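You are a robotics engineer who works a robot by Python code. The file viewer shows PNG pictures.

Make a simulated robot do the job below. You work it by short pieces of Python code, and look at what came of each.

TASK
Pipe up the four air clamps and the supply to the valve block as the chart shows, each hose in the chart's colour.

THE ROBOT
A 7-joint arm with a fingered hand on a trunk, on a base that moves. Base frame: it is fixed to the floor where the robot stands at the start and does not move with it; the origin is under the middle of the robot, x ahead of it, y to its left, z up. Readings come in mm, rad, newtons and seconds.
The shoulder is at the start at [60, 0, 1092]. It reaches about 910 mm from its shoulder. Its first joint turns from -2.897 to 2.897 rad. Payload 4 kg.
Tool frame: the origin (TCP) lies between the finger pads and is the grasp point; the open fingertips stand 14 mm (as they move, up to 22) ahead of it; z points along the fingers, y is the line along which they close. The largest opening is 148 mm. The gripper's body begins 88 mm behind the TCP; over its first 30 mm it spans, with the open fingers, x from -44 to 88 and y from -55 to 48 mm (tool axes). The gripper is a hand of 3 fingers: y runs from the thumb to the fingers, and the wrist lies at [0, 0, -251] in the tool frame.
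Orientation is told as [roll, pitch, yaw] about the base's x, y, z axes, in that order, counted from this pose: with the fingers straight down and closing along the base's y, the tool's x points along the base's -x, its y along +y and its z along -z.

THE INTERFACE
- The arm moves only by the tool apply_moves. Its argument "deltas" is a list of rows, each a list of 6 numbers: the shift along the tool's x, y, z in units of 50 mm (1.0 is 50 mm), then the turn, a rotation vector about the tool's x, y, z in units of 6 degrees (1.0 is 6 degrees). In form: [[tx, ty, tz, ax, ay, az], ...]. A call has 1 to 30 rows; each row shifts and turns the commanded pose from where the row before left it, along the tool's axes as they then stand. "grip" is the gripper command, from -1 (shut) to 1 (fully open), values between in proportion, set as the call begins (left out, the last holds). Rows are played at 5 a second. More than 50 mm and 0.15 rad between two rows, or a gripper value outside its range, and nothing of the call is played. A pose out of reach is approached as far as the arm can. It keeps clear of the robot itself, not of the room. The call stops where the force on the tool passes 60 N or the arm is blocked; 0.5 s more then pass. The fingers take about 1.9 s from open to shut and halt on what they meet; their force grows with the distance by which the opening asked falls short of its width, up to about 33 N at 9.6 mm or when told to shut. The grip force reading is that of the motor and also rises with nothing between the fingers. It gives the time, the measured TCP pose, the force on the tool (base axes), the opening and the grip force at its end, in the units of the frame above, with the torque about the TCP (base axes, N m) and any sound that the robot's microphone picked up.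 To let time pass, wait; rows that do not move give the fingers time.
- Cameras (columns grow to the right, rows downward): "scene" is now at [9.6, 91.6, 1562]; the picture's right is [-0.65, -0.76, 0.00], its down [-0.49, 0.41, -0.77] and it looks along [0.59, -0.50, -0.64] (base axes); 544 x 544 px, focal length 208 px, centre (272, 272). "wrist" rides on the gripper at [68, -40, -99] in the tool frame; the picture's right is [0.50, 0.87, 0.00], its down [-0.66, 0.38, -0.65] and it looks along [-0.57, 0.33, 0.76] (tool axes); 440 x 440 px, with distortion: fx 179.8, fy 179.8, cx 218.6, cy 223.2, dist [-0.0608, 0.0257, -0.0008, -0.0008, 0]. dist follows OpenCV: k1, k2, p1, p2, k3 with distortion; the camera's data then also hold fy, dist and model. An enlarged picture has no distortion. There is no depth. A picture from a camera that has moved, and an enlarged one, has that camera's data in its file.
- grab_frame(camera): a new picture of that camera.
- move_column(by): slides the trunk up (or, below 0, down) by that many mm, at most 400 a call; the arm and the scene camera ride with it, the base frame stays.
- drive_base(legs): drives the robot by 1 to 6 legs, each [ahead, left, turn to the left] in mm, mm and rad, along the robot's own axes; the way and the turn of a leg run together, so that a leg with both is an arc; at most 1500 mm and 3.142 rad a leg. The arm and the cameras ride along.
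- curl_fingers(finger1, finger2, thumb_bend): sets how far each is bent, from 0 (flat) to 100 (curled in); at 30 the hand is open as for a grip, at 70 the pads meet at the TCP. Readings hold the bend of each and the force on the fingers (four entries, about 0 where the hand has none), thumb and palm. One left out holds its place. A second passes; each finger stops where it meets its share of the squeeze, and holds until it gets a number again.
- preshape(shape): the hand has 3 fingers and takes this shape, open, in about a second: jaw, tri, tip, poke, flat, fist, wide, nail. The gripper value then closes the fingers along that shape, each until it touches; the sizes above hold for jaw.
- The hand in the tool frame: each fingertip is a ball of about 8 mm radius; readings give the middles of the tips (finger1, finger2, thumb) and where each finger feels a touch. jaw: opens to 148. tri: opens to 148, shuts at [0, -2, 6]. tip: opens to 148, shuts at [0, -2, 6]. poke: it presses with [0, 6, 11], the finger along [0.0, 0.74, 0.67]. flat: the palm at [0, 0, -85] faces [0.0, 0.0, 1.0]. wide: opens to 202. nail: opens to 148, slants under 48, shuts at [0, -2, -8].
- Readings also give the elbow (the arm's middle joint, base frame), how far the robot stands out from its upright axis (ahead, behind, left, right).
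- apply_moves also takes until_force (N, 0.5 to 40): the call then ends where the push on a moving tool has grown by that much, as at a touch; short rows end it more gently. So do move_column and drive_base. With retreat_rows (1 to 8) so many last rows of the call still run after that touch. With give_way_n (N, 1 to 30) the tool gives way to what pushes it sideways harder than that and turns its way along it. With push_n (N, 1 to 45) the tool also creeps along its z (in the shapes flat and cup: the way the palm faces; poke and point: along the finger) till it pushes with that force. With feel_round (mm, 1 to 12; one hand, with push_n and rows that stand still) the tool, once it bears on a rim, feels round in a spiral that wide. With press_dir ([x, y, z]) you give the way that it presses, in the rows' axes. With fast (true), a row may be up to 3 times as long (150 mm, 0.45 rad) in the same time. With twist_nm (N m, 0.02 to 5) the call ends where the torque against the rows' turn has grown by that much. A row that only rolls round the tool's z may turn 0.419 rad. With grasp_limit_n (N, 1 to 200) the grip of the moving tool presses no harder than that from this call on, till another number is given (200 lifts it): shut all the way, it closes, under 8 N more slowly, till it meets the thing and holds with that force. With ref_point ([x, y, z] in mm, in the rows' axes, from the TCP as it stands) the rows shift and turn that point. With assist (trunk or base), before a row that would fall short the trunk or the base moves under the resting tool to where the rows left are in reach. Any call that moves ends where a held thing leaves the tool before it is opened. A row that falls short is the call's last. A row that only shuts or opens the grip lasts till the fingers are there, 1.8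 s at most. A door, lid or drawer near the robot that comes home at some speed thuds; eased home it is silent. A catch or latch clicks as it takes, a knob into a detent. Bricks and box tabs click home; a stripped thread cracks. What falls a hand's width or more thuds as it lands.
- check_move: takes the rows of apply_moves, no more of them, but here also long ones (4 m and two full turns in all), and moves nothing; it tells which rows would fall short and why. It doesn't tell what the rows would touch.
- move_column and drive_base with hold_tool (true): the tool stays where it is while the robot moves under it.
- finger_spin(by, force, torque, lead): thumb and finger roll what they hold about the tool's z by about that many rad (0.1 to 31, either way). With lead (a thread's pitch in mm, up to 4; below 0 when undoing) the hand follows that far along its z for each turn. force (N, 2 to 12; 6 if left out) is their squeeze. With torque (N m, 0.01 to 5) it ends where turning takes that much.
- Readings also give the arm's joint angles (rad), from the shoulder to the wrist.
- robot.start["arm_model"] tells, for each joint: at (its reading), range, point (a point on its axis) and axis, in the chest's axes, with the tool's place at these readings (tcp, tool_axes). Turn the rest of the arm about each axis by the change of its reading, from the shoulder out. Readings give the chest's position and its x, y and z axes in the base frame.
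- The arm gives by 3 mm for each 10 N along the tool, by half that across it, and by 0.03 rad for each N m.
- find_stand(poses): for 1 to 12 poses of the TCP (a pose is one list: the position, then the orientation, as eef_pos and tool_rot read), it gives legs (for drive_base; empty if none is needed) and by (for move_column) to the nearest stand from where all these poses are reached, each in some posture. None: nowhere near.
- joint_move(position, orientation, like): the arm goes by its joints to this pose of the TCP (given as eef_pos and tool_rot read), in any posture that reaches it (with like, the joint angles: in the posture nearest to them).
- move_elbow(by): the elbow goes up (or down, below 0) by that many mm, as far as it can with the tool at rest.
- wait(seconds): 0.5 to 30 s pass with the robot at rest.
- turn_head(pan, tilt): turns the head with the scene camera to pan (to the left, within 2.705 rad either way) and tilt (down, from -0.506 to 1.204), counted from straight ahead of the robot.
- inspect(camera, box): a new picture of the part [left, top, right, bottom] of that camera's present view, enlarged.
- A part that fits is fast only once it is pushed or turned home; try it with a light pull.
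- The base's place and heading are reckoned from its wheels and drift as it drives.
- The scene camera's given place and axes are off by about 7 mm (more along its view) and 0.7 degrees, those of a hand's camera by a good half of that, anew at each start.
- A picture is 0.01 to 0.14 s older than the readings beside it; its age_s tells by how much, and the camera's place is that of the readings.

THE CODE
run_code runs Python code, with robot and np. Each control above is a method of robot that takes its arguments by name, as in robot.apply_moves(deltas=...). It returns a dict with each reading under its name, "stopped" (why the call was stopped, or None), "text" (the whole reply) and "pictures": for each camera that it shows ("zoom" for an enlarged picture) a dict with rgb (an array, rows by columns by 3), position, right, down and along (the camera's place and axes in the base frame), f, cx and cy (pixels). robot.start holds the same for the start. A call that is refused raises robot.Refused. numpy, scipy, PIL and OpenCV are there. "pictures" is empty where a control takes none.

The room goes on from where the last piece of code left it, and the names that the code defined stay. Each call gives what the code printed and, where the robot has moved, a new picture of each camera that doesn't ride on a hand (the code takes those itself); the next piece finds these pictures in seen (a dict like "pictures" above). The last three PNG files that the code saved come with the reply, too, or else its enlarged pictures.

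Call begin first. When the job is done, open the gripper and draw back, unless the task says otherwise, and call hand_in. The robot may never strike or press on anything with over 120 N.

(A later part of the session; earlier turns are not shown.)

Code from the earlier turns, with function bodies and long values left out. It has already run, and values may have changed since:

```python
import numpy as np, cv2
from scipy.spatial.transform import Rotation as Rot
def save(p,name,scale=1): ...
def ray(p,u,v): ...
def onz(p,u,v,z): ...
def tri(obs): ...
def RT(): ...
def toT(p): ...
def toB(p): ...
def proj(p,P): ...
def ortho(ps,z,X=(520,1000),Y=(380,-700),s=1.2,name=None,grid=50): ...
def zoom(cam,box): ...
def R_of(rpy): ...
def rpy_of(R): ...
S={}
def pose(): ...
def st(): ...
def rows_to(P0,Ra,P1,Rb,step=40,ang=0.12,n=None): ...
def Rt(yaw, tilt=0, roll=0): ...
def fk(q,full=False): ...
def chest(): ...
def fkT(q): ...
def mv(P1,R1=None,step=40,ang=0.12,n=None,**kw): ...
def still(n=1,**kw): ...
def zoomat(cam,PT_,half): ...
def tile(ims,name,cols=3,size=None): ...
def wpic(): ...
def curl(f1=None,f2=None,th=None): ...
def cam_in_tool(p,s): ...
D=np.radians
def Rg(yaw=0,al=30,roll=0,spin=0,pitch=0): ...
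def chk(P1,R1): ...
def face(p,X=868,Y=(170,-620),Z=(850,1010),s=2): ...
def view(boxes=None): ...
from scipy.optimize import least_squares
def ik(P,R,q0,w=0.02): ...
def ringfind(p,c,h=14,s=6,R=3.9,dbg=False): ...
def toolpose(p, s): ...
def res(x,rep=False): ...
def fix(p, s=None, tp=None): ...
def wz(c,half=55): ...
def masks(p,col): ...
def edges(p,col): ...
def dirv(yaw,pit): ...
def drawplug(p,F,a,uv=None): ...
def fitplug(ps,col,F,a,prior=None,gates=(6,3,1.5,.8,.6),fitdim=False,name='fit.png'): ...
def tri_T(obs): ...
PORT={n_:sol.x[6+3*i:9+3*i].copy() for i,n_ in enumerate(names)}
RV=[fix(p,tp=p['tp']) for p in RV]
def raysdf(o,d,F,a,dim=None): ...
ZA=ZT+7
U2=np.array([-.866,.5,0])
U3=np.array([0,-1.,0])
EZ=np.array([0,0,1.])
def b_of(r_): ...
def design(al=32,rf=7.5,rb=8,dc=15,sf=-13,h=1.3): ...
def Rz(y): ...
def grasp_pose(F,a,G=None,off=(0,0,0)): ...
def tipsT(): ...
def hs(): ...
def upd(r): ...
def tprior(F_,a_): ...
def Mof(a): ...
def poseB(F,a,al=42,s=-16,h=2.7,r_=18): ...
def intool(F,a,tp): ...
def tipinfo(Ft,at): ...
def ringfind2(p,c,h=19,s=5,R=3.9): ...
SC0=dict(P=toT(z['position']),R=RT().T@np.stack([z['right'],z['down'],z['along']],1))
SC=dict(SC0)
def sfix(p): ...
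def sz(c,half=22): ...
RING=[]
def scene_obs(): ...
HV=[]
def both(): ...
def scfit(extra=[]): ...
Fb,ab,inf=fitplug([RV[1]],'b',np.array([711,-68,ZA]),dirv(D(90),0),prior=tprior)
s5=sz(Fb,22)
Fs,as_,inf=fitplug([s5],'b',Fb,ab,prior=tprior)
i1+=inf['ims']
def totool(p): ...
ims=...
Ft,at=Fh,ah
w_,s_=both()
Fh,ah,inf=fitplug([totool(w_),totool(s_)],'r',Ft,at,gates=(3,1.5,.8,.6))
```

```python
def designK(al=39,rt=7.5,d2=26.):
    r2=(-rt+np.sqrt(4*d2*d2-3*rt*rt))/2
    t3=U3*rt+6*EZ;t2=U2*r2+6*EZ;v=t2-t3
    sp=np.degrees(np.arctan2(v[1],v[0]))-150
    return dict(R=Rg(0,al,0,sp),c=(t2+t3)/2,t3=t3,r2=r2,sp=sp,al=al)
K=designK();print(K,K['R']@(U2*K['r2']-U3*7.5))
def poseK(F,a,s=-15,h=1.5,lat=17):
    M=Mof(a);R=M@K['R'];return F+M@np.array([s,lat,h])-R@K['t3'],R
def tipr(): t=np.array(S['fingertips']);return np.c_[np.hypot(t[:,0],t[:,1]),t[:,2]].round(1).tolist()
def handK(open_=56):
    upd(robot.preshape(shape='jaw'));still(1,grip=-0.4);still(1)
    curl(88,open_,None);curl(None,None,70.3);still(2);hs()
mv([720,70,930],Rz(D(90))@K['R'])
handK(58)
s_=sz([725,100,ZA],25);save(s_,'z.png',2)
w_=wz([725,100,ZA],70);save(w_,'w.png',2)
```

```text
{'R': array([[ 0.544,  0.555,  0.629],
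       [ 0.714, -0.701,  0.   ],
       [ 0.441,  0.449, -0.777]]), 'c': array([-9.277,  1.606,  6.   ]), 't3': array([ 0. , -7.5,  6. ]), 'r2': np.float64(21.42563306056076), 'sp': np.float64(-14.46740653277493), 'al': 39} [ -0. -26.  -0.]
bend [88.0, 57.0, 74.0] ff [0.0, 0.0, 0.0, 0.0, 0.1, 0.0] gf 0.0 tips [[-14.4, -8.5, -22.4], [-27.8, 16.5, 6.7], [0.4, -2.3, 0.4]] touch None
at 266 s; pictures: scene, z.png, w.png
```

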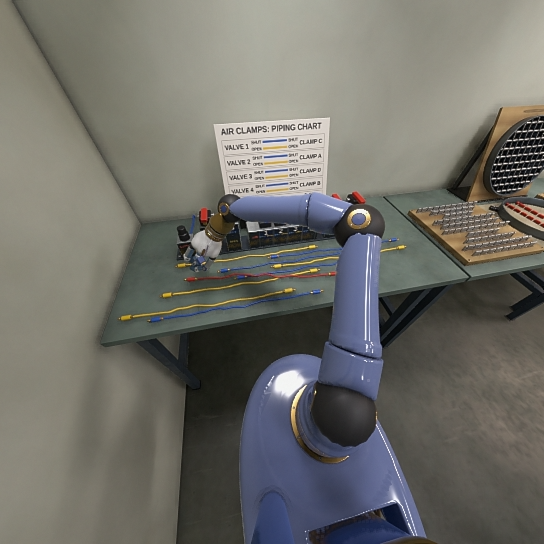

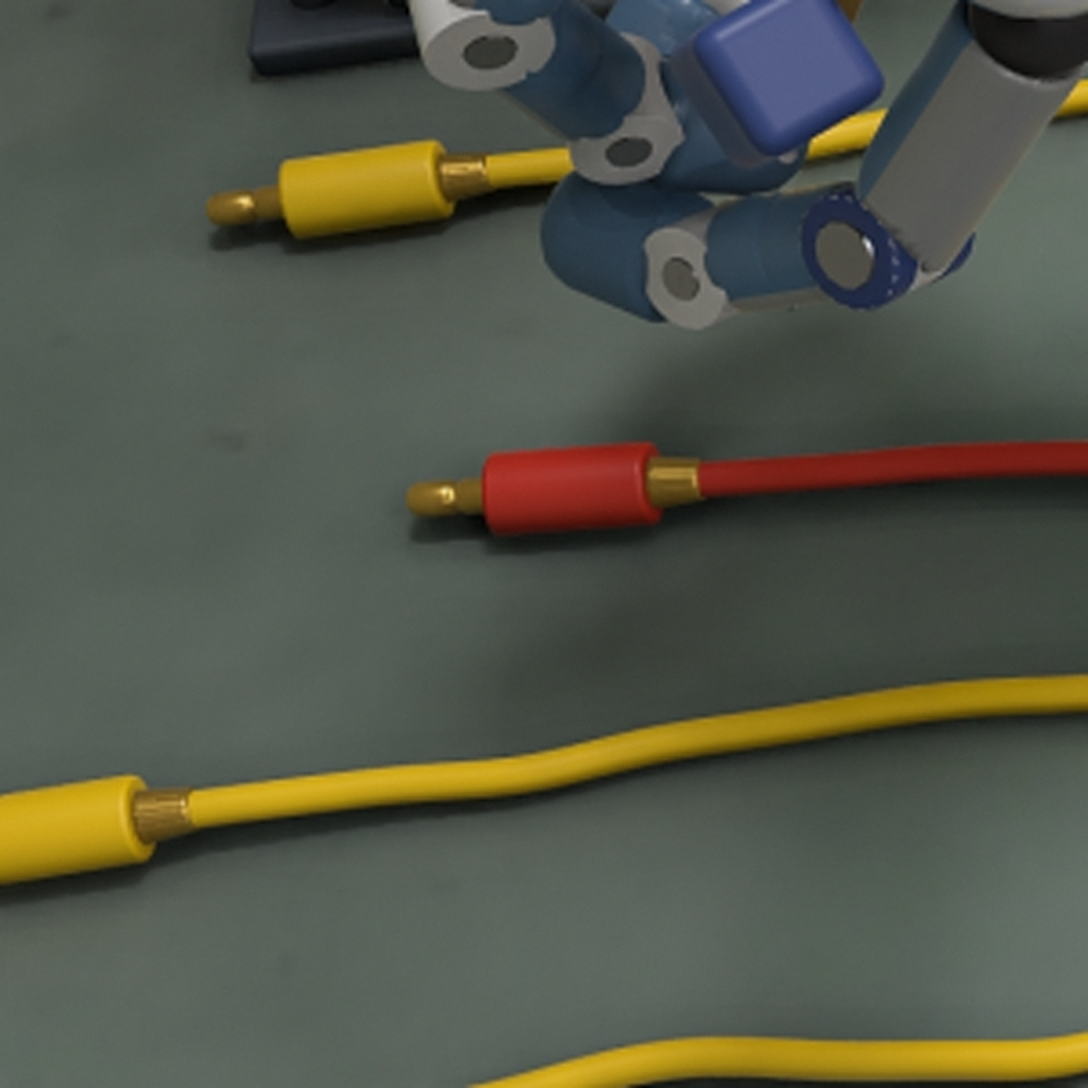

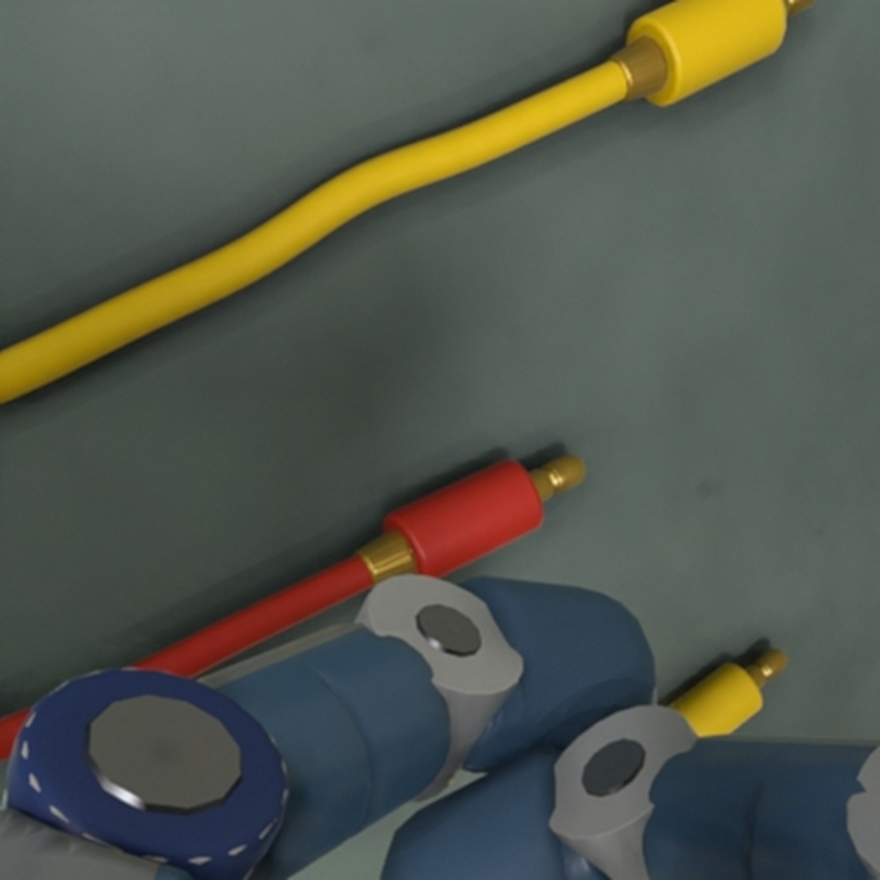

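```python
for b in (68,66,64,66,68):
    curl(None,None,b);still(1);print(b,end=' ');hs()
upd(robot.preshape(shape='jaw'));still(1,grip=-0.4);still(1)
curl(None,None,69.5);hs()
curl(88,None,None);hs();still(3);hs()
curl(None,62,None);hs()
curl(None,57,None);hs()
```

```text
68 bend [88.0, 57.0, 69.0] ff [0.0, 0.1, 0.0, 0.0, 0.0, 0.0] gf 0.0 tips [[-14.4, -8.5, -22.4], [-27.8, 16.5, 6.7], [-0.5, -6.1, 0.4]] touch None
66 bend [88.0, 57.0, 68.0] ff [0.1, 0.0, 0.0, 0.1, 0.0, 0.0] gf 0.0 tips [[-14.4, -8.5, -22.4], [-27.8, 16.5, 6.7], [-0.1, -9.1, 0.9]] touch None
64 bend [88.0, 57.0, 66.0] ff [0.0, 0.0, 0.1, 0.0, 0.1, 0.1] gf 0.1 tips [[-14.4, -8.5, -22.4], [-27.8, 16.5, 6.7], [0.1, -13.0, 0.6]] touch None
66 bend [88.0, 57.0, 68.0] ff [0.1, 0.0, 0.0, 0.0, 0.0, 0.0] gf 0.0 tips [[-14.4, -8.5, -22.4], [-27.8, 16.5, 6.7], [-0.1, -9.0, 0.4]] touch None
68 bend [88.0, 57.0, 69.0] ff [0.1, 0.0, 0.0, 0.0, 0.0, 0.0] gf 0.0 tips [[-14.4, -8.5, -22.4], [-27.8, 16.5, 6.7], [0.0, -5.4, 1.2]] touch None
bend [58.0, 58.0, 69.0] ff [0.0, 0.0, 0.0, 0.1, 0.0, 0.0] gf 0.1 tips [[25.9, 14.9, 6.8], [-25.9, 15.5, 5.6], [-0.2, -9.9, 6.1]] touch None
bend [85.0, 58.0, 69.0] ff [0.1, 0.1, 0.0, 0.1, 0.0, 0.1] gf 0.0 tips [[-11.4, -6.8, -17.2], [-25.9, 15.5, 5.6], [-0.2, -9.9, 6.1]] touch None
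bend [88.0, 58.0, 69.0] ff [0.0, 0.0, 0.1, 0.0, 0.1, 0.0] gf 0.1 tips [[-13.4, -8.5, -22.9], [-25.9, 15.5, 5.6], [-0.2, -9.9, 6.1]] touch None
bend [88.0, 62.0, 71.0] ff [0.0, 0.0, 0.0, 0.1, 0.0, 0.0] gf 0.1 tips [[-13.4, -8.5, -22.9], [-20.1, 11.8, 6.0], [0.2, -6.0, 1.9]] touch None
bend [88.0, 56.0, 70.0] ff [0.0, 0.1, 0.1, 0.1, 0.0, 0.0] gf 0.0 tips [[-13.4, -8.5, -22.9], [-28.3, 17.2, 6.1], [0.0, -3.8, 0.8]] touch None
at 279 s; pictures: scene
```

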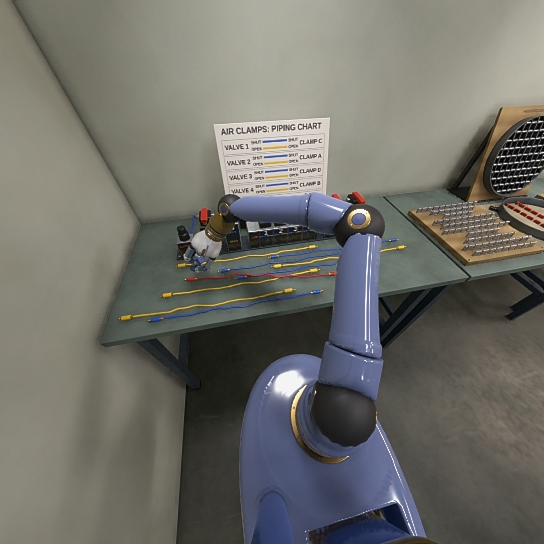

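```python
curl(None,None,66);still(1);hs();wa=wpic();Sa=dict(S)
upd(robot.preshape(shape='jaw'));still(1,grip=-0.96);still(2);hs()
curl(None,57,None);hs()
curl(88,None,None);still(3);hs();wb=wpic()
curl(None,62,None);hs()
curl(None,57,None);hs();wc=wpic()
tile([x['rgb'][130:330,60:260] for x in(wa,wb,wc)],'t.png',3,500)
```

```text
bend [88.0, 56.0, 67.0] ff [0.1, 0.0, 0.0, 0.0, 0.0, 0.0] gf 0.0 tips [[-13.4, -8.5, -22.9], [-28.3, 17.2, 6.1], [-0.5, -8.8, 0.2]] touch None
bend [69.0, 70.0, 70.0] ff [0.1, 0.0, 0.1, 0.0, 0.1, 0.0] gf 0.0 tips [[7.9, 4.1, 5.2], [-7.9, 4.1, 6.4], [0.3, -9.4, 5.9]] touch None
bend [69.0, 57.0, 70.0] ff [0.0, 0.0, 0.0, 0.0, 0.0, 0.0] gf 0.1 tips [[8.7, 5.3, 6.8], [-29.1, 17.2, 6.1], [0.0, -9.4, 5.5]] touch None
bend [88.0, 56.0, 70.0] ff [0.1, 0.0, 0.0, 0.0, 0.1, 0.0] gf 0.1 tips [[-13.7, -7.9, -22.9], [-29.1, 17.2, 6.1], [0.5, -10.2, 5.2]] touch None
bend [88.0, 62.0, 71.0] ff [0.0, 0.0, 0.1, 0.1, 0.0, 0.0] gf 0.0 tips [[-13.7, -7.9, -22.9], [-20.8, 11.4, 5.9], [0.5, -10.2, 5.2]] touch None
bend [88.0, 56.0, 71.0] ff [0.0, 0.1, 0.1, 0.0, 0.0, 0.1] gf 0.0 tips [[-13.7, -7.9, -22.9], [-29.3, 16.9, 6.3], [0.5, -10.2, 5.2]] touch None
at 291 s; pictures: scene, t.png
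```

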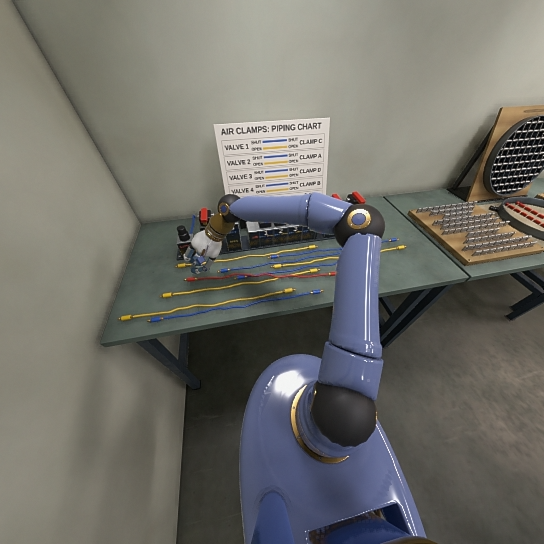

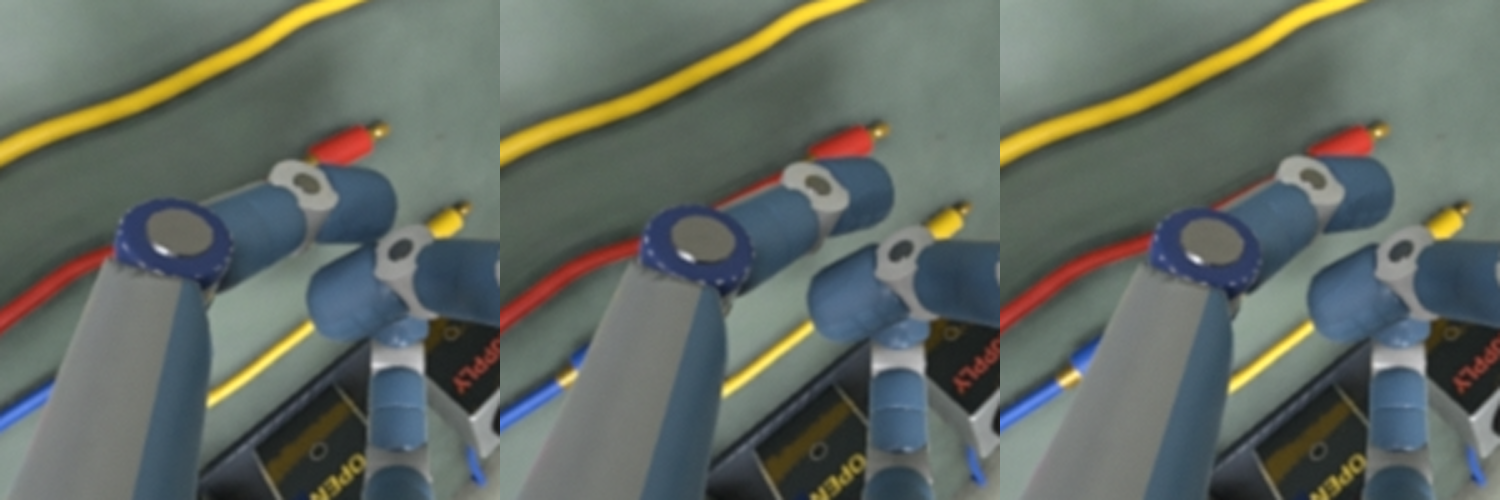

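```python
K=designK(39,9.8,26);print(K['sp'],K['r2'])
def handK(open_=58):
    upd(robot.preshape(shape='jaw'));still(1,grip=-0.96);still(2);curl(None,open_,None);curl(88,None,None);still(2)
def onT(p,u,v,z=None): return toT(onz(p,u,v,ZA if z is None else z))
f_=onT(s_,485/2,494/2);b_=onT(s_,655/2,483/2);a=(f_-b_)/np.linalg.norm(f_-b_)
F,a,inf=fitplug([s_,w_],'r',f_,a,prior=tprior);print(F,a,inf['n'],inf['rms'])
curl(None,58,None)
P_,R_=poseK(F,a)
mv(P_+[0,0,25],R_);mv(P_+[0,0,10],R_);still(2);print(pose()[0]-P_)
r=mv(P_+[0,0,-5],R_,step=2.5,until_force=4);still(2);st();hs();print(pose()[0]-P_,(tipsT()-F)@Mof(a))
z0=wz(F+[0,-10,0],60);zs=[z0]
for b in (63,66,69):
    curl(None,b,None);still(2);hs();st();print((tipsT()-F)@Mof(a));zs.append(wz(F+[0,-10,0],60))
tile(zs,'t.png',2,600)
```

```text
-19.05276009023771 19.67580110596601
[740.658 111.375 846.806] [ 0.101  0.995 -0.001] [182, 84] 0.152
[ 1.011 -0.085  7.581]
STOP stopped in row 6: the force on the tool changed by as much as was asked; the commanded pose now lies on the row's line, as far along as the tool got
t 296.4 P [727.4  98.  860.4] z [ 0.071  0.623 -0.779] x [-0.593  0.655  0.469] F [-0.4 -0.2  3.5] w 16.9 gf 1.6 stop None
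bend [88.0, 56.0, 71.0] ff [0.1, 3.2, 0.1, 0.1, 0.0, 0.0] gf 1.6 tips [[-13.7, -7.9, -22.9], [-26.9, 20.3, 8.5], [0.5, -10.2, 5.2]] touch [None, [-29.3, 15.8, 17.1], None]
[-2.34  -0.631  3.381] [[-41.118   9.027  21.708]
 [-14.938 -21.172   2.787]
 [-16.267  19.847   5.526]]
bend [88.0, 64.0, 71.0] ff [0.0, 4.1, 0.0, 0.1, 3.2, 0.1] gf 3.9 tips [[-13.7, -7.9, -22.9], [-17.2, 8.1, 5.6], [-0.1, -11.2, 6.7]] touch [None, [-13.8, 3.0, 7.1], [-5.1, -6.7, 7.2]]
t 297.9 P [727.2  98.1 860. ] z [ 0.07   0.624 -0.779] x [-0.592  0.654  0.471] F [0.6 0.1 2. ] w 18.0 gf 3.9 stop None
[[-41.089   9.15   21.269]
 [-17.153  -5.429   4.093]
 [-16.135  20.347   3.27 ]]
bend [88.0, 70.0, 70.0] ff [0.0, 5.1, 0.0, 0.0, 3.7, 0.1] gf 4.4 tips [[-13.7, -7.9, -22.9], [-5.7, 10.5, 3.0], [0.1, -11.4, 7.0]] touch [None, [-6.0, 4.9, 11.5], [-3.5, -5.8, 9.2]]
t 300.2 P [727.2  98.5 860.2] z [ 0.069  0.625 -0.778] x [-0.591  0.654  0.472] F [1.3 0.9 3.3] w 18.3 gf 4.4 stop None
[[-40.701   9.243  21.429]
 [-10.377   0.415  12.717]
 [-15.518  20.747   3.259]]
bend [88.0, 66.0, 71.0] ff [0.1, 6.1, 0.0, 0.1, 4.7, 0.0] gf 5.9 tips [[-13.7, -7.9, -22.9], [-15.0, 7.6, 4.9], [-0.3, -9.6, 5.9]] touch [None, [-13.7, 1.8, 8.4], [-4.8, -7.0, 8.8]]
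t 303.0 P [730.1 100.  860.7] z [ 0.068  0.624 -0.779] x [-0.592  0.653  0.472] F [0.1 1.  6.4] w 17.5 gf 5.9 stop None
[[-38.839   6.454  21.966]
 [-14.277  -6.244   6.146]
 [-13.709  16.376   5.174]]
at 303 s; pictures: scene, fit.png, t.png
```

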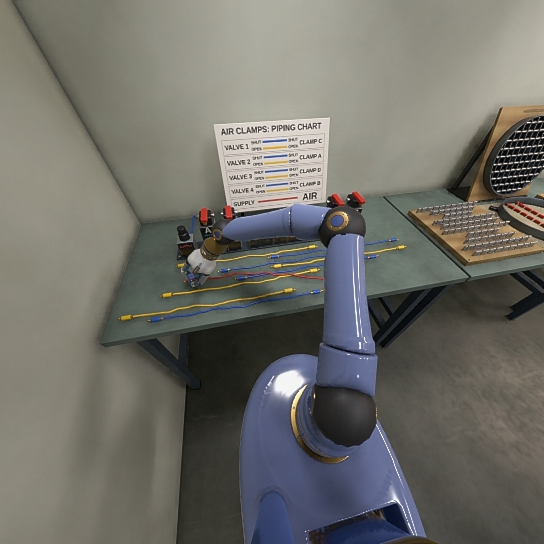

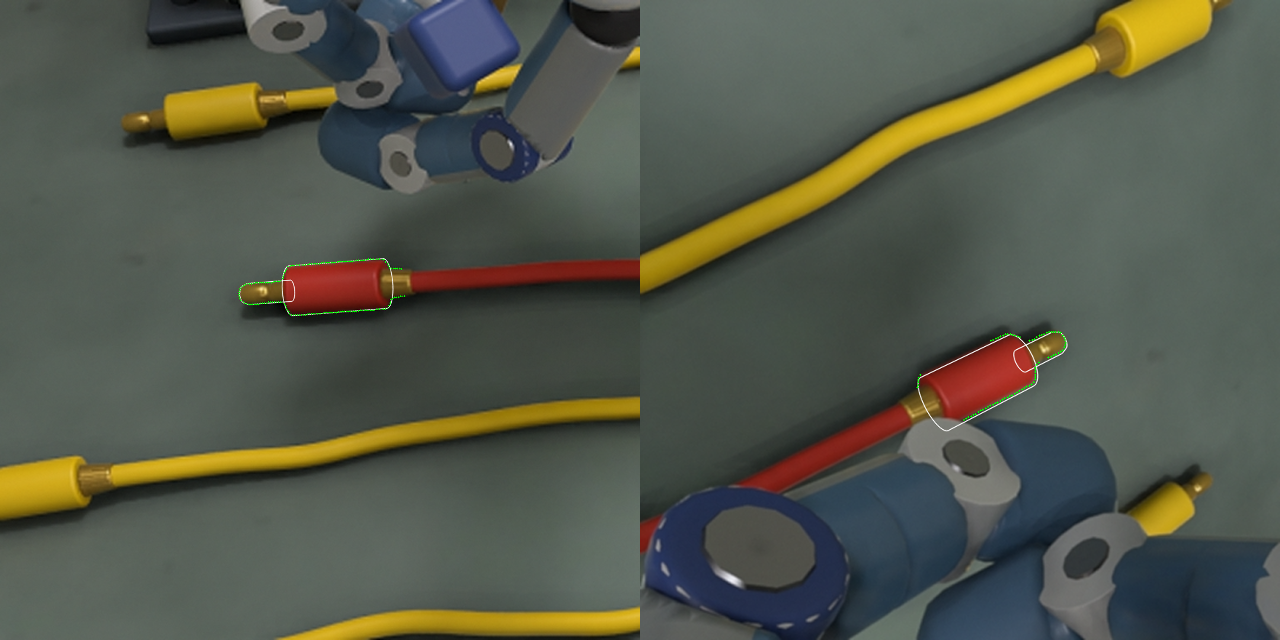

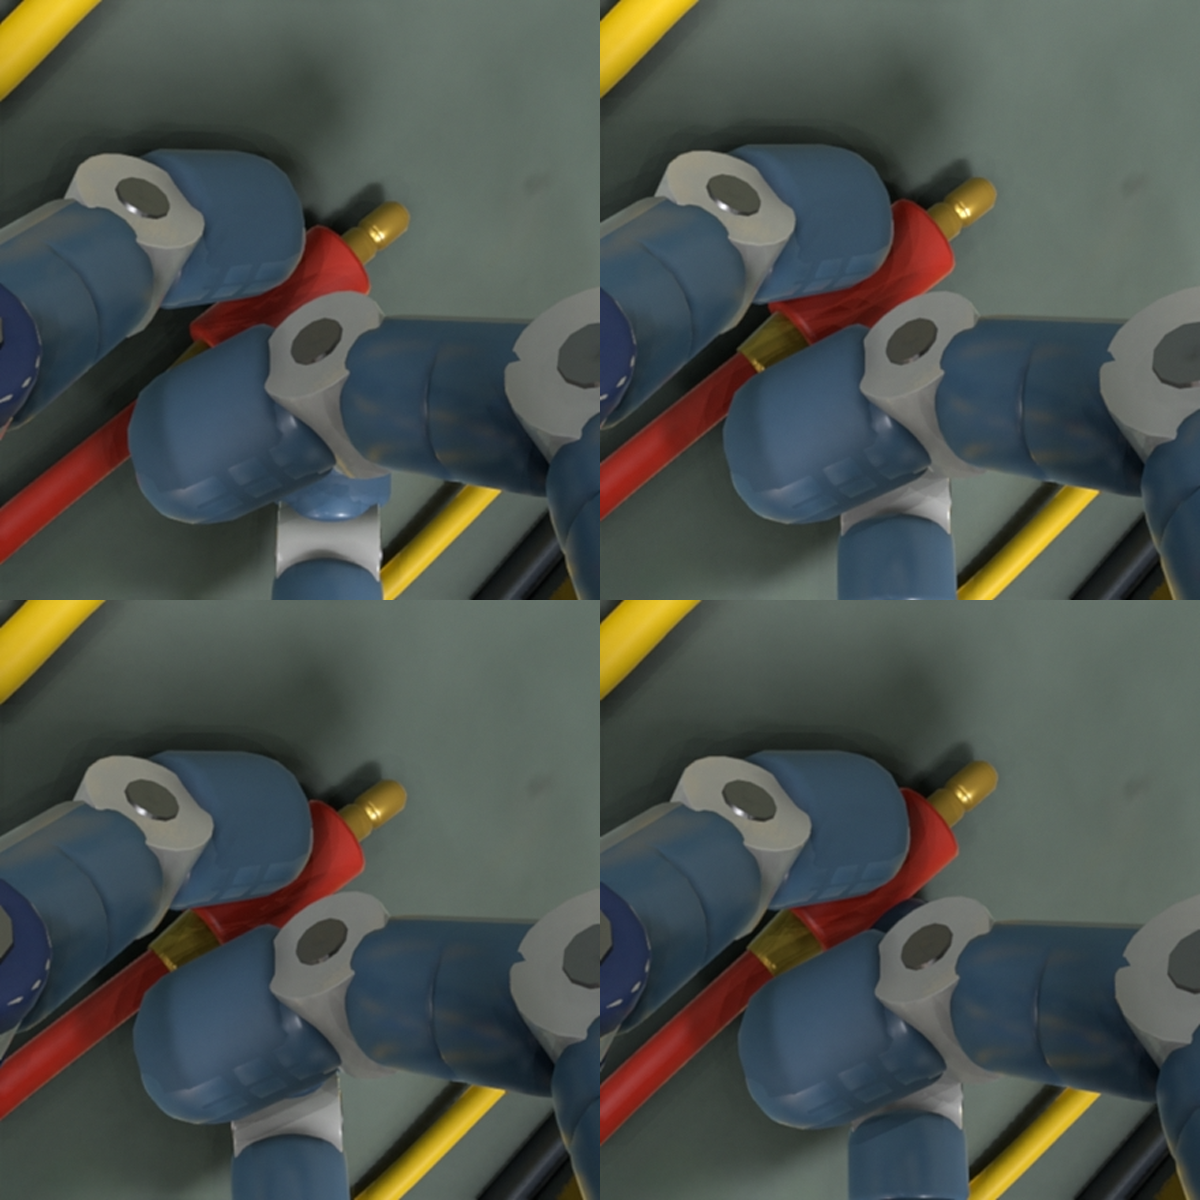

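```python
P,R=pose();Ft,at=R.T@(F+[-4,0,0]-P),R.T@a
mv(P+[0,0,30],R_,step=8);still(2);hs();st()
def hz(half=50): return fix(zoom('wrist',[175,115,275,215]))
zs=[hz()]
for i in range(2):
    upd(robot.wait(seconds=6));hs();zs.append(hz())
tile(zs,'t.png',3,500)
```

```text
STOP stopped in row 4: the held thing left the tool; the commanded pose is now the measured one
bend [88.0, 70.0, 73.0] ff [0.0, 0.0, 0.1, 0.0, 0.0, 0.0] gf 0.1 tips [[-13.7, -7.9, -22.9], [-8.1, 5.0, 6.3], [-0.6, -7.6, 5.7]] touch None
t 304.9 P [726.8  99.3 874.3] z [ 0.067  0.625 -0.778] x [-0.59   0.653  0.474] F [-0.4 -0.3 -0.2] w 16.9 gf 0.1 stop None
bend [88.0, 70.0, 73.0] ff [0.0, 0.0, 0.1, 0.0, 0.0, 0.0] gf 0.1 tips [[-13.7, -7.9, -22.9], [-8.1, 5.0, 6.3], [-0.6, -7.6, 5.7]] touch None
bend [88.0, 70.0, 73.0] ff [0.1, 0.0, 0.1, 0.0, 0.0, 0.0] gf 0.0 tips [[-13.7, -7.9, -22.9], [-8.1, 5.0, 6.3], [-0.6, -7.6, 5.7]] touch None
at 317 s; pictures: scene, t.png
```

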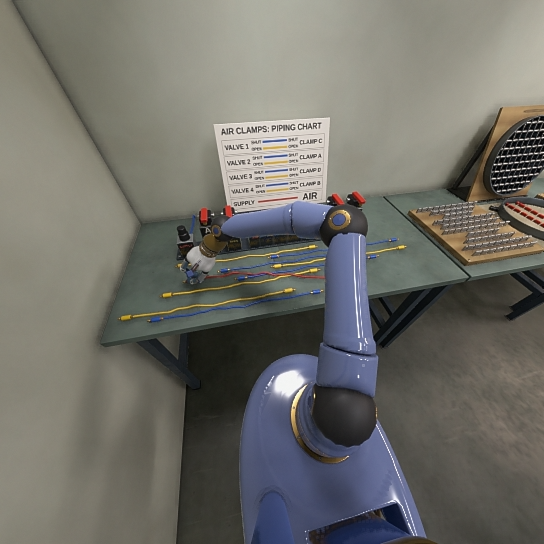

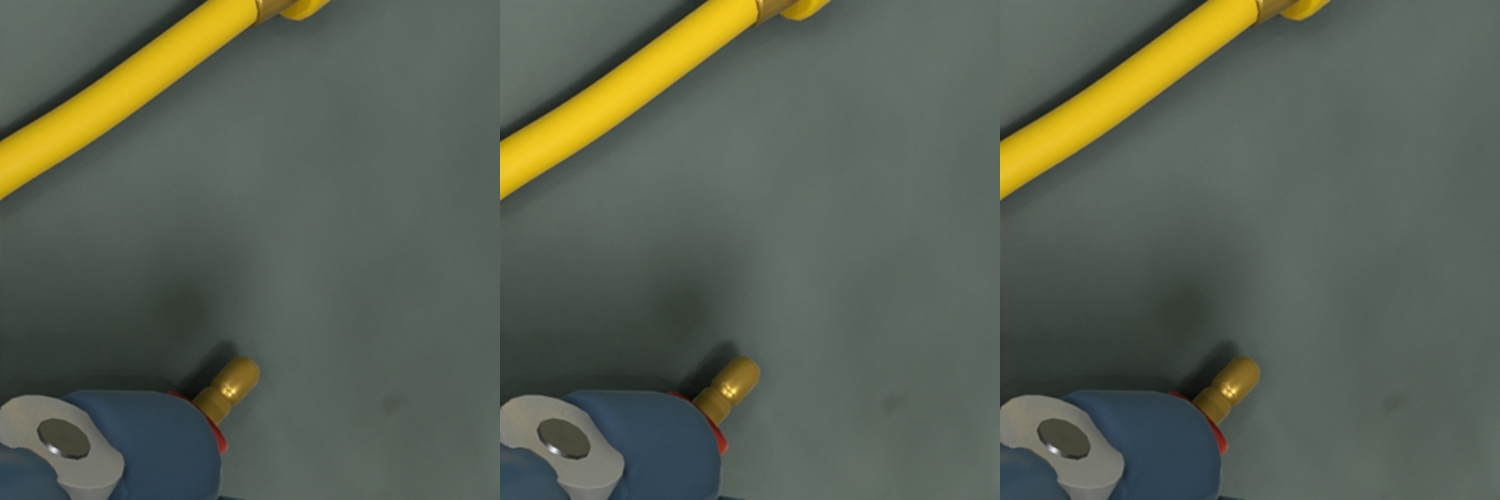

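```python
P,R=pose();mv(P+[0,0,40],R_)
handK(59.5);hs()
def find_sleeves(p,col,z=None,X=(540,860),Y=(350,-900),s=2.):
    z=ZA if z is None else z
    o=ortho(p,z,X,Y,s,grid=0).astype(np.float32);R_,G_,B_=o[...,0],o[...,1],o[...,2];V=o.max(2)+8
    m={'r':((R_-G_)/V>0.45),'y':((R_-B_)/V>0.5)&((R_-G_)/V<0.35),'b':((B_-G_)/V>0.36)&(B_>R_)}[col]&(V>50)
    k=int(11.5*s)|1;m2=cv2.morphologyEx(m.astype(np.uint8),cv2.MORPH_OPEN,cv2.getStructuringElement(cv2.MORPH_ELLIPSE,(k,k)))
    brass=((R_-B_)/V>0.3)&((R_-G_)/V<0.35)
    n,lab,stt,cen=cv2.connectedComponentsWithStats(m2);out=[]
    for i in range(1,n):
        if not 180<stt[i,4]/s/s<750:continue
        rr,cc=np.nonzero(lab==i);pts=np.c_[X[1]-rr/s,Y[0]-cc/s];c=pts.mean(0);w_,v_=np.linalg.eigh(np.cov(pts.T));d=v_[:,1]
        def occ(sg):
            q=c+sg*np.outer(np.arange(34,50,1.),d);best=0
            for off in np.arange(-6,6.1,1.5):
                qq=q+off*np.array([-d[1],d[0]]);ii=np.clip(((X[1]-qq[:,0])*s).astype(int),0,m.shape[0]-1);jj=np.clip(((Y[0]-qq[:,1])*s).astype(int),0,m.shape[1]-1)
                best=max(best,m[ii,jj].mean())
            return best
        if occ(1)>occ(-1):d=-d
        out.append((np.r_[c+13*d,z],np.r_[d,0]))
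    return out
def locate(c,col,flat=True,cams='s',name='fit.png'):
    c=np.r_[c[:2],ZA];ps=[]
    if 's' in cams:ps.append(sz(c,22))
    if 'w' in cams:ps.append(wz(c,70))
    cand=[x for p in ps for x in find_sleeves(p,col,X=(c[0]-70,c[0]+70),Y=(c[1]+70,c[1]-70))]
    F,a=min(cand,key=lambda x:np.linalg.norm(x[0]-c))
    F,a,inf=fitplug(ps,col,F,a,prior=tprior if flat else (lambda F_,a_:np.r_[(F_[2]-ZA)/5,a_[2]/.2]),gates=(4,2,1,.7),name=name)
    print('plug',F.round(1),'yaw',np.degrees(np.arctan2(a[1],a[0])).round(1),'pitch',np.degrees(np.arcsin(a[2])).round(1),inf['n'],inf['rms']);return F,a
F,a=locate([735,110],'r')
K=designK(42,9.8,30);print(K['sp'],K['r2'])
P_,R_=poseK(F,a,s=-15,h=2.3,lat=16.5)
mv(P_+[0,0,22],R_);still(1);mv(P_+[0,0,8],R_);still(2);print(pose()[0]-P_)
r=mv(P_+[0,0,-5],R_,step=2.5,until_force=3);still(2);st();hs();print(pose()[0]-P_,(tipsT()-F)@Mof(a))
def hz(): return fix(zoom('wrist',[165,150,275,260]))
zs=[hz()]
```

```text
bend [88.0, 59.0, 70.0] ff [0.0, 0.0, 0.0, 0.0, 0.1, 0.0] gf 0.0 tips [[-14.5, -7.9, -23.3], [-24.1, 14.3, 6.0], [0.7, -8.4, 6.4]] touch None
plug [732.8 115.4 846.7] yaw 94.9 pitch -0.0 [212] 0.084
-16.43429908250107 23.8744678491193
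[ 0.385 -0.095  8.224]
STOP stopped in row 6: the force on the tool changed by as much as was asked; the commanded pose now lies on the row's line, as far along as the tool got
t 330.3 P [722.4 101.8 859.8] z [-0.061  0.666 -0.743] x [-0.732  0.477  0.487] F [-0.7  0.2  1.8] w 17.5 gf 0.5 stop None
bend [88.0, 59.0, 73.0] ff [0.1, 1.7, 0.0, 0.0, 0.0, 0.1] gf 0.5 tips [[-13.9, -8.2, -23.5], [-25.8, 14.7, 4.8], [0.7, -8.4, 6.4]] touch [None, [-26.5, 11.0, 13.9], None]
[-2.182  1.1    1.824] [[-40.118   7.761  20.025]
 [-15.805 -16.926   3.705]
 [-12.369  18.079   4.835]]
at 330 s; pictures: scene, fit.png
```

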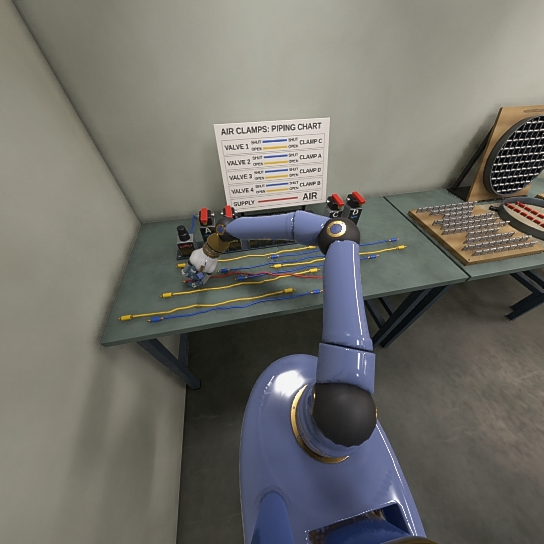

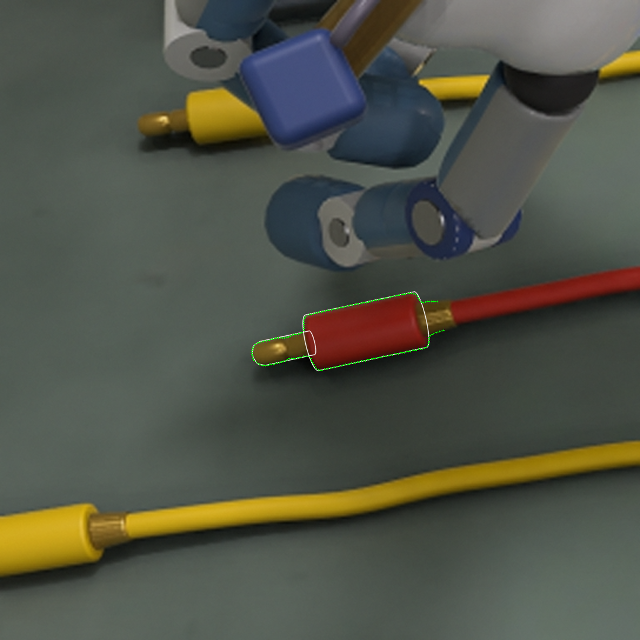

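```python
def rot_about(P,R,pt,axis,deg):
    Q=Rot.from_rotvec(np.array(axis)*D(deg)).as_matrix();return pt+Q@(P-pt),Q@R
P,R=pose();P2,R2=rot_about(P,R,tipsT()[1],a,-4)
mv(P2+[0,0,-0.5],R2,n=2);still(2);st();hs();print((tipsT()-F)@Mof(a))
curl(None,63.5,None);hs();st();print((tipsT()-F)@Mof(a));zs.append(hz())
P,R=pose();mv(P+[0,0,25],R,step=8);still(2);hs();st();zs.append(hz())
upd(robot.wait(seconds=5));hs();zs.append(hz())
tile(zs,'t.png',2,600)
```

```text
t 331.9 P [720.5 101.7 856.9] z [-0.006  0.671 -0.741] x [-0.766  0.473  0.435] F [ 0.2 -0.9  3.8] w 16.9 gf 1.3 stop None
bend [88.0, 56.0, 73.0] ff [0.0, 2.0, 0.0, 0.0, 1.1, 0.1] gf 1.3 tips [[-13.9, -8.2, -23.5], [-32.4, 16.6, 3.3], [0.2, -8.8, 6.5]] touch [None, [-32.0, 11.6, 11.8], [-5.2, -14.0, 11.2]]
[[-40.01   10.201  17.374]
 [-19.25  -21.624   2.152]
 [-12.666  19.284   0.972]]
bend [88.0, 61.0, 73.0] ff [0.0, 2.3, 0.0, 0.0, 1.8, 0.1] gf 2.5 tips [[-13.9, -8.2, -23.5], [-17.8, 13.7, 8.8], [0.2, -8.8, 6.5]] touch [None, [-18.5, 8.9, 16.2], [-5.1, -11.7, 10.7]]
t 333.2 P [720.7 101.5 856.9] z [-0.007  0.672 -0.741] x [-0.766  0.473  0.436] F [ 0.2 -0.4  3.1] w 16.9 gf 2.5 stop None
[[-40.268  10.008  17.355]
 [ -9.475  -9.53    2.929]
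 [-12.915  19.103   0.976]]
STOP stopped in row 3: the held thing left the tool; the commanded pose is now the measured one
bend [88.0, 63.0, 70.0] ff [0.0, 1.8, 0.1, 0.0, 1.3, 0.0] gf 1.3 tips [[-13.9, -8.2, -23.5], [-11.7, 12.0, 12.8], [-0.1, -9.8, 5.5]] touch [None, [-9.9, 5.5, 12.8], [-4.7, -5.7, 9.2]]
t 335.1 P [723.3 101.7 860.1] z [-0.005  0.672 -0.741] x [-0.765  0.475  0.436] F [-0.1 -0.8  1.3] w 17.7 gf 1.3 stop None
bend [88.0, 63.0, 70.0] ff [0.1, 1.9, 0.0, 0.1, 1.3, 0.0] gf 1.8 tips [[-13.9, -8.2, -23.5], [-11.7, 12.0, 12.8], [-0.4, -9.2, 5.9]] touch [None, [-10.0, 7.1, 12.5], [-5.1, -6.0, 9.0]]
at 340 s; pictures: scene, t.png
```

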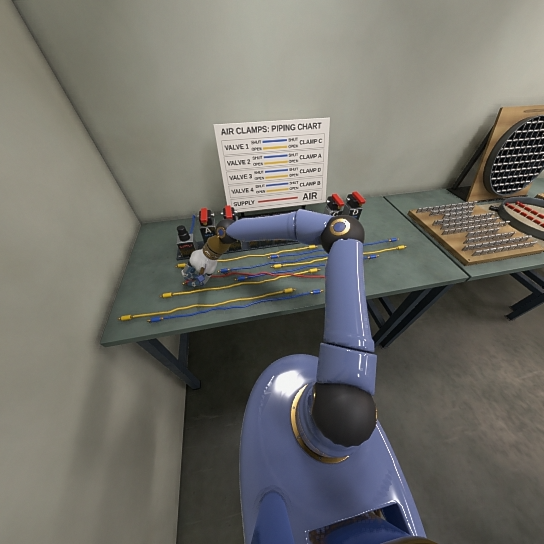

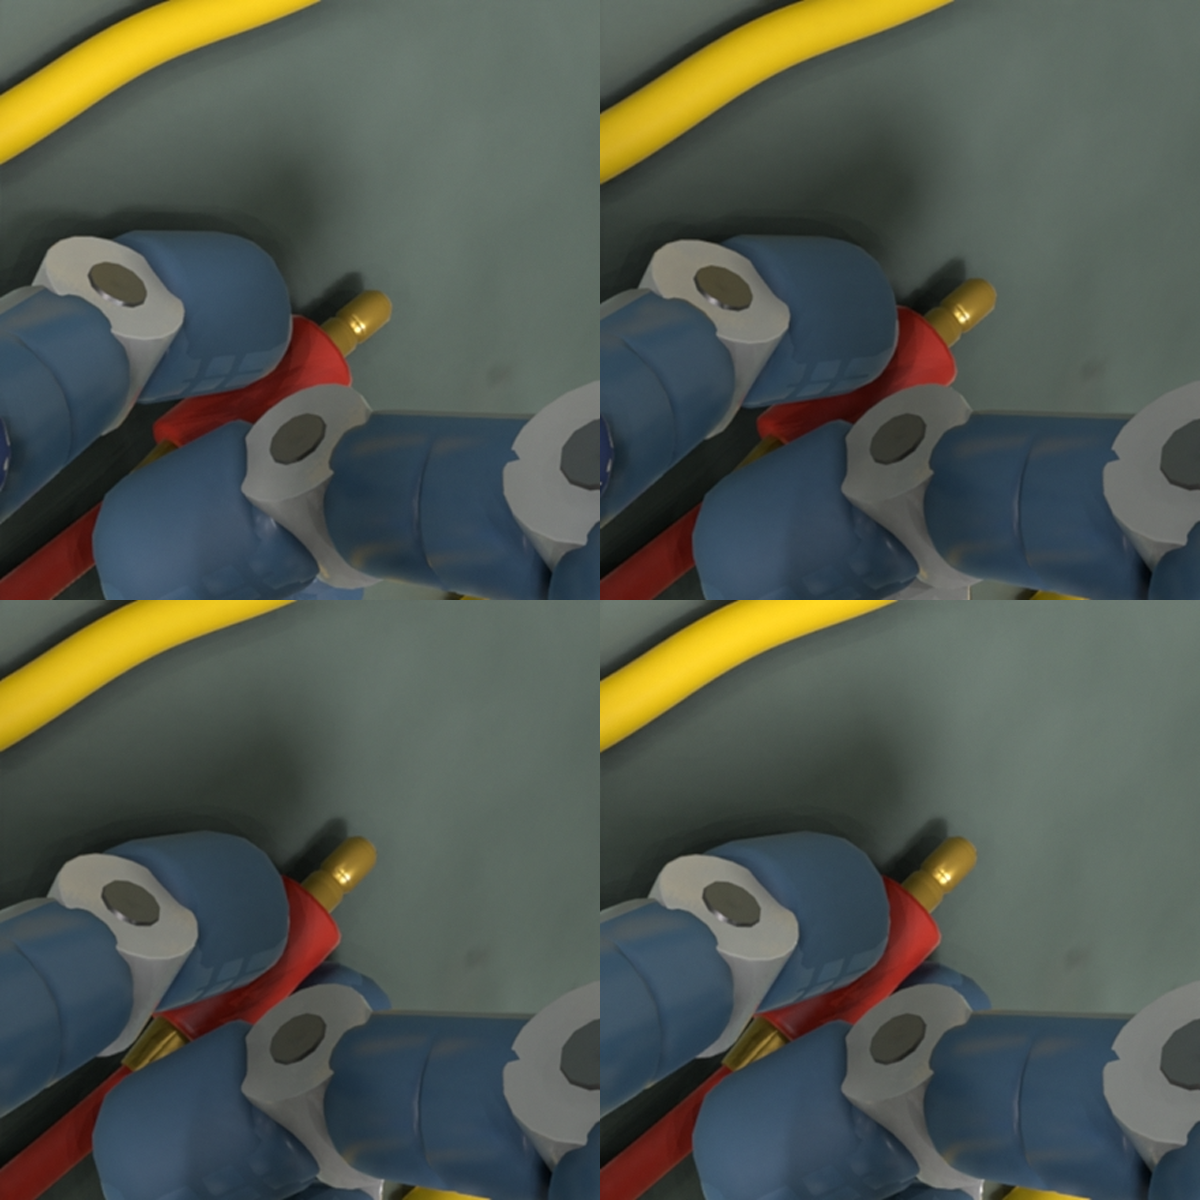

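```python
zs=[hz()]
P,R=pose();mv(P+[0,0,20],R,step=6);still(2);hs();st();zs.append(hz())
for b in (65,67):
    curl(None,b,None);hs();zs.append(hz())
tile(zs,'t.png',2,600);save(sz(pose()[0],18),'z.png',2)
```

```text
STOP stopped in row 3: the held thing left the tool; the commanded pose is now the measured one
bend [88.0, 65.0, 70.0] ff [0.0, 0.0, 0.1, 0.1, 0.1, 0.0] gf 0.2 tips [[-13.9, -8.2, -23.5], [-9.2, 10.0, 11.1], [-0.4, -9.2, 5.9]] touch None
t 341.6 P [723.9 102.1 867.7] z [-0.007  0.672 -0.741] x [-0.766  0.473  0.436] F [ 0.2 -0.1 -0.9] w 17.1 gf 0.2 stop None
bend [88.0, 65.0, 71.0] ff [0.0, 0.1, 0.0, 0.1, 0.0, 0.0] gf 0.0 tips [[-13.9, -8.2, -23.5], [-14.9, 9.1, 5.2], [-0.4, -9.2, 5.9]] touch None
bend [88.0, 67.0, 73.0] ff [0.1, 0.0, 0.0, 0.0, 0.1, 0.0] gf 0.0 tips [[-13.9, -8.2, -23.5], [-12.6, 7.3, 5.8], [-0.4, -9.2, 5.9]] touch None
at 344 s; pictures: scene, t.png, z.png
```

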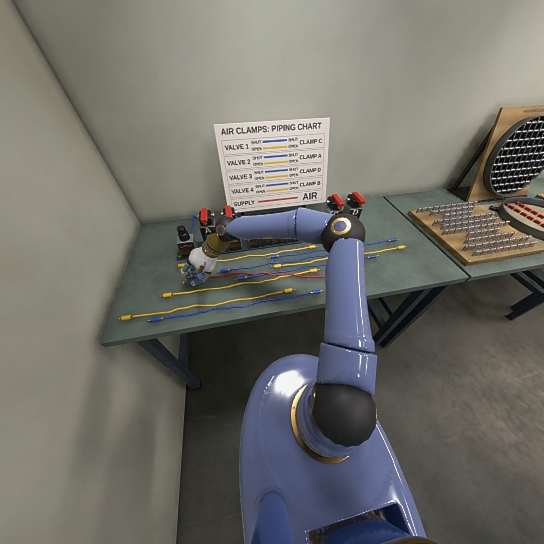

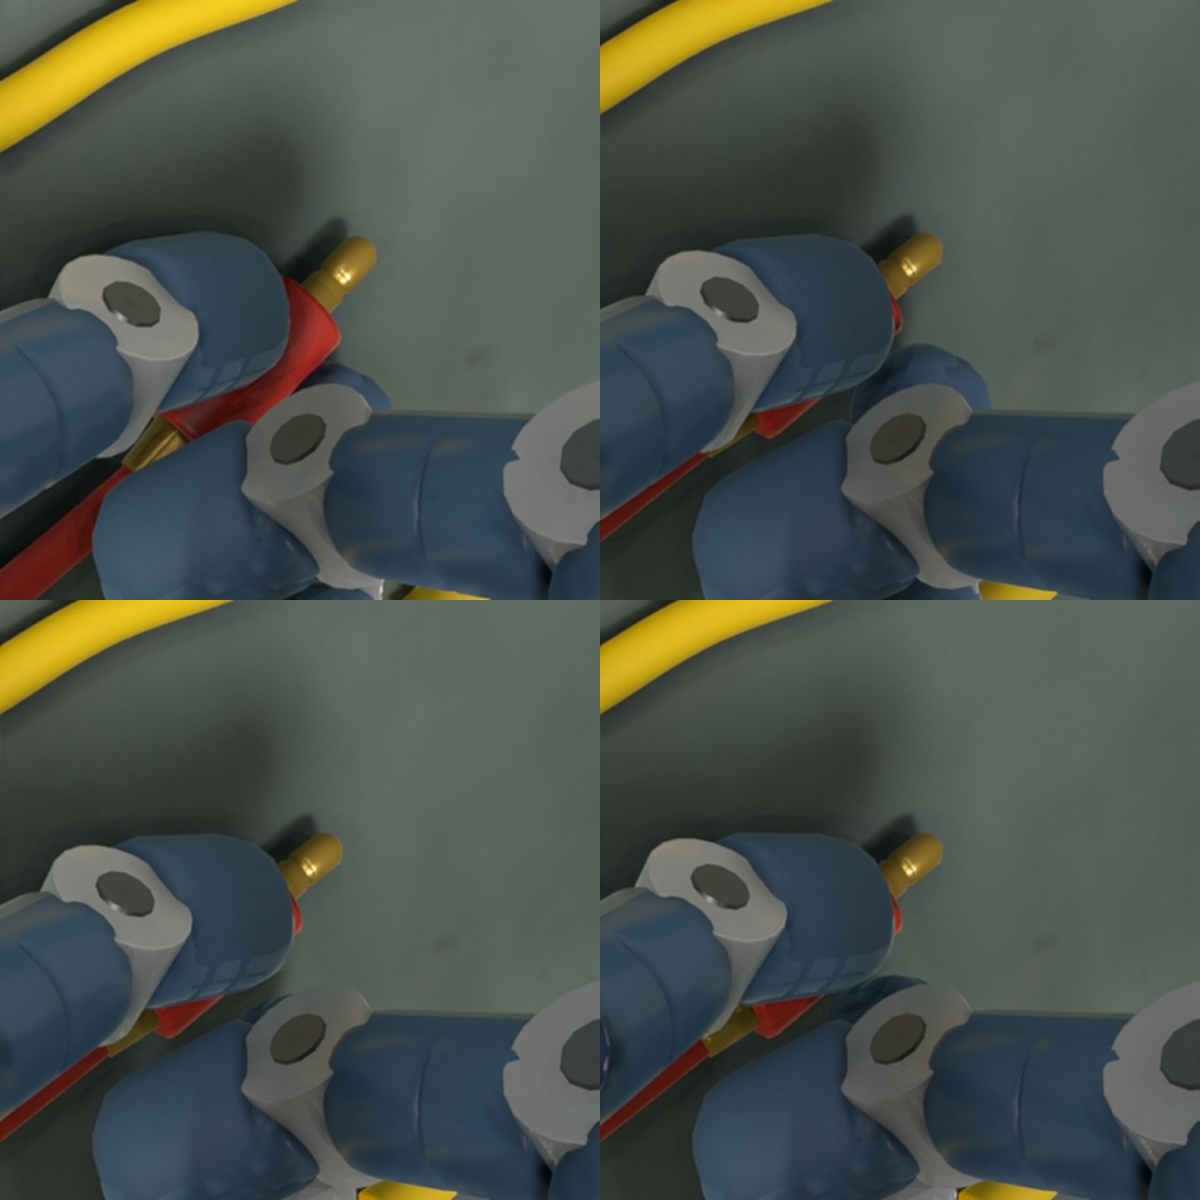

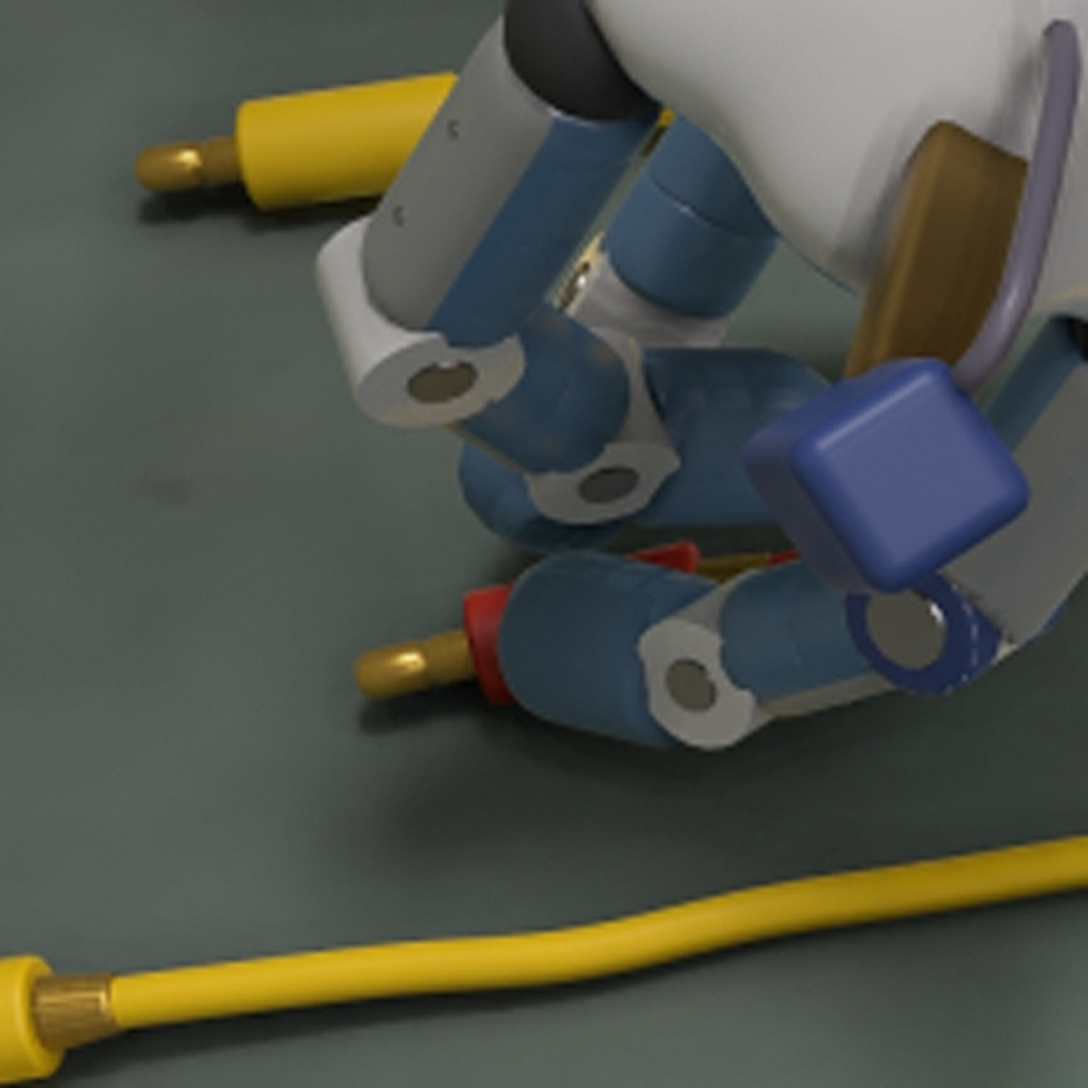

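```python
def gval(r_): return -1+2*(2*(r_-8))/148
P,R=pose();mv(P+[0,0,45],R)
upd(robot.preshape(shape='jaw'));still(1,grip=gval(21));still(2);hs()
mv([745,80,915],Rg(92,55,0,-30));still(1)
F,a=locate([730,112],'r',cams='w')
P_,R_=poseB(F,a,55,s=-19.5,h=2,r_=17.3)
mv(P_+[0,0,22],R_);still(1);mv(P_+[0,0,9],R_);still(2);print(pose()[0]-P_)
r=mv(P_+[0,0,-5],R_,step=2.5,until_force=3);still(2);st();hs();print(pose()[0]-P_,(tipsT()-F)@Mof(a))
zs=[hz()];save(zs[0],'w.png',2)
```

```text
bend [63.0, 63.0, 63.0] ff [0.0, 0.1, 0.0, 0.0, 0.0, 0.1] gf 0.1 tips [[17.4, 11.6, 5.5], [-16.9, 10.7, 5.4], [0.0, -20.7, 5.8]] touch None
Traceback (most recent call last):
  File "code45", line 5, in <module>
    F,a=locate([730,112],'r',cams='w')
        ~~~~~~^^^^^^^^^^^^^^^^^^^^^^^^
  File "code42", line 27, in locate
    F,a=min(cand,key=lambda x:np.linalg.norm(x[0]-c))
        ~~~^^^^^^^^^^^^^^^^^^^^^^^^^^^^^^^^^^^^^^^^^^
ValueError: min() iterable argument is empty
at 349 s; pictures: scene, 658_zoom.png
```

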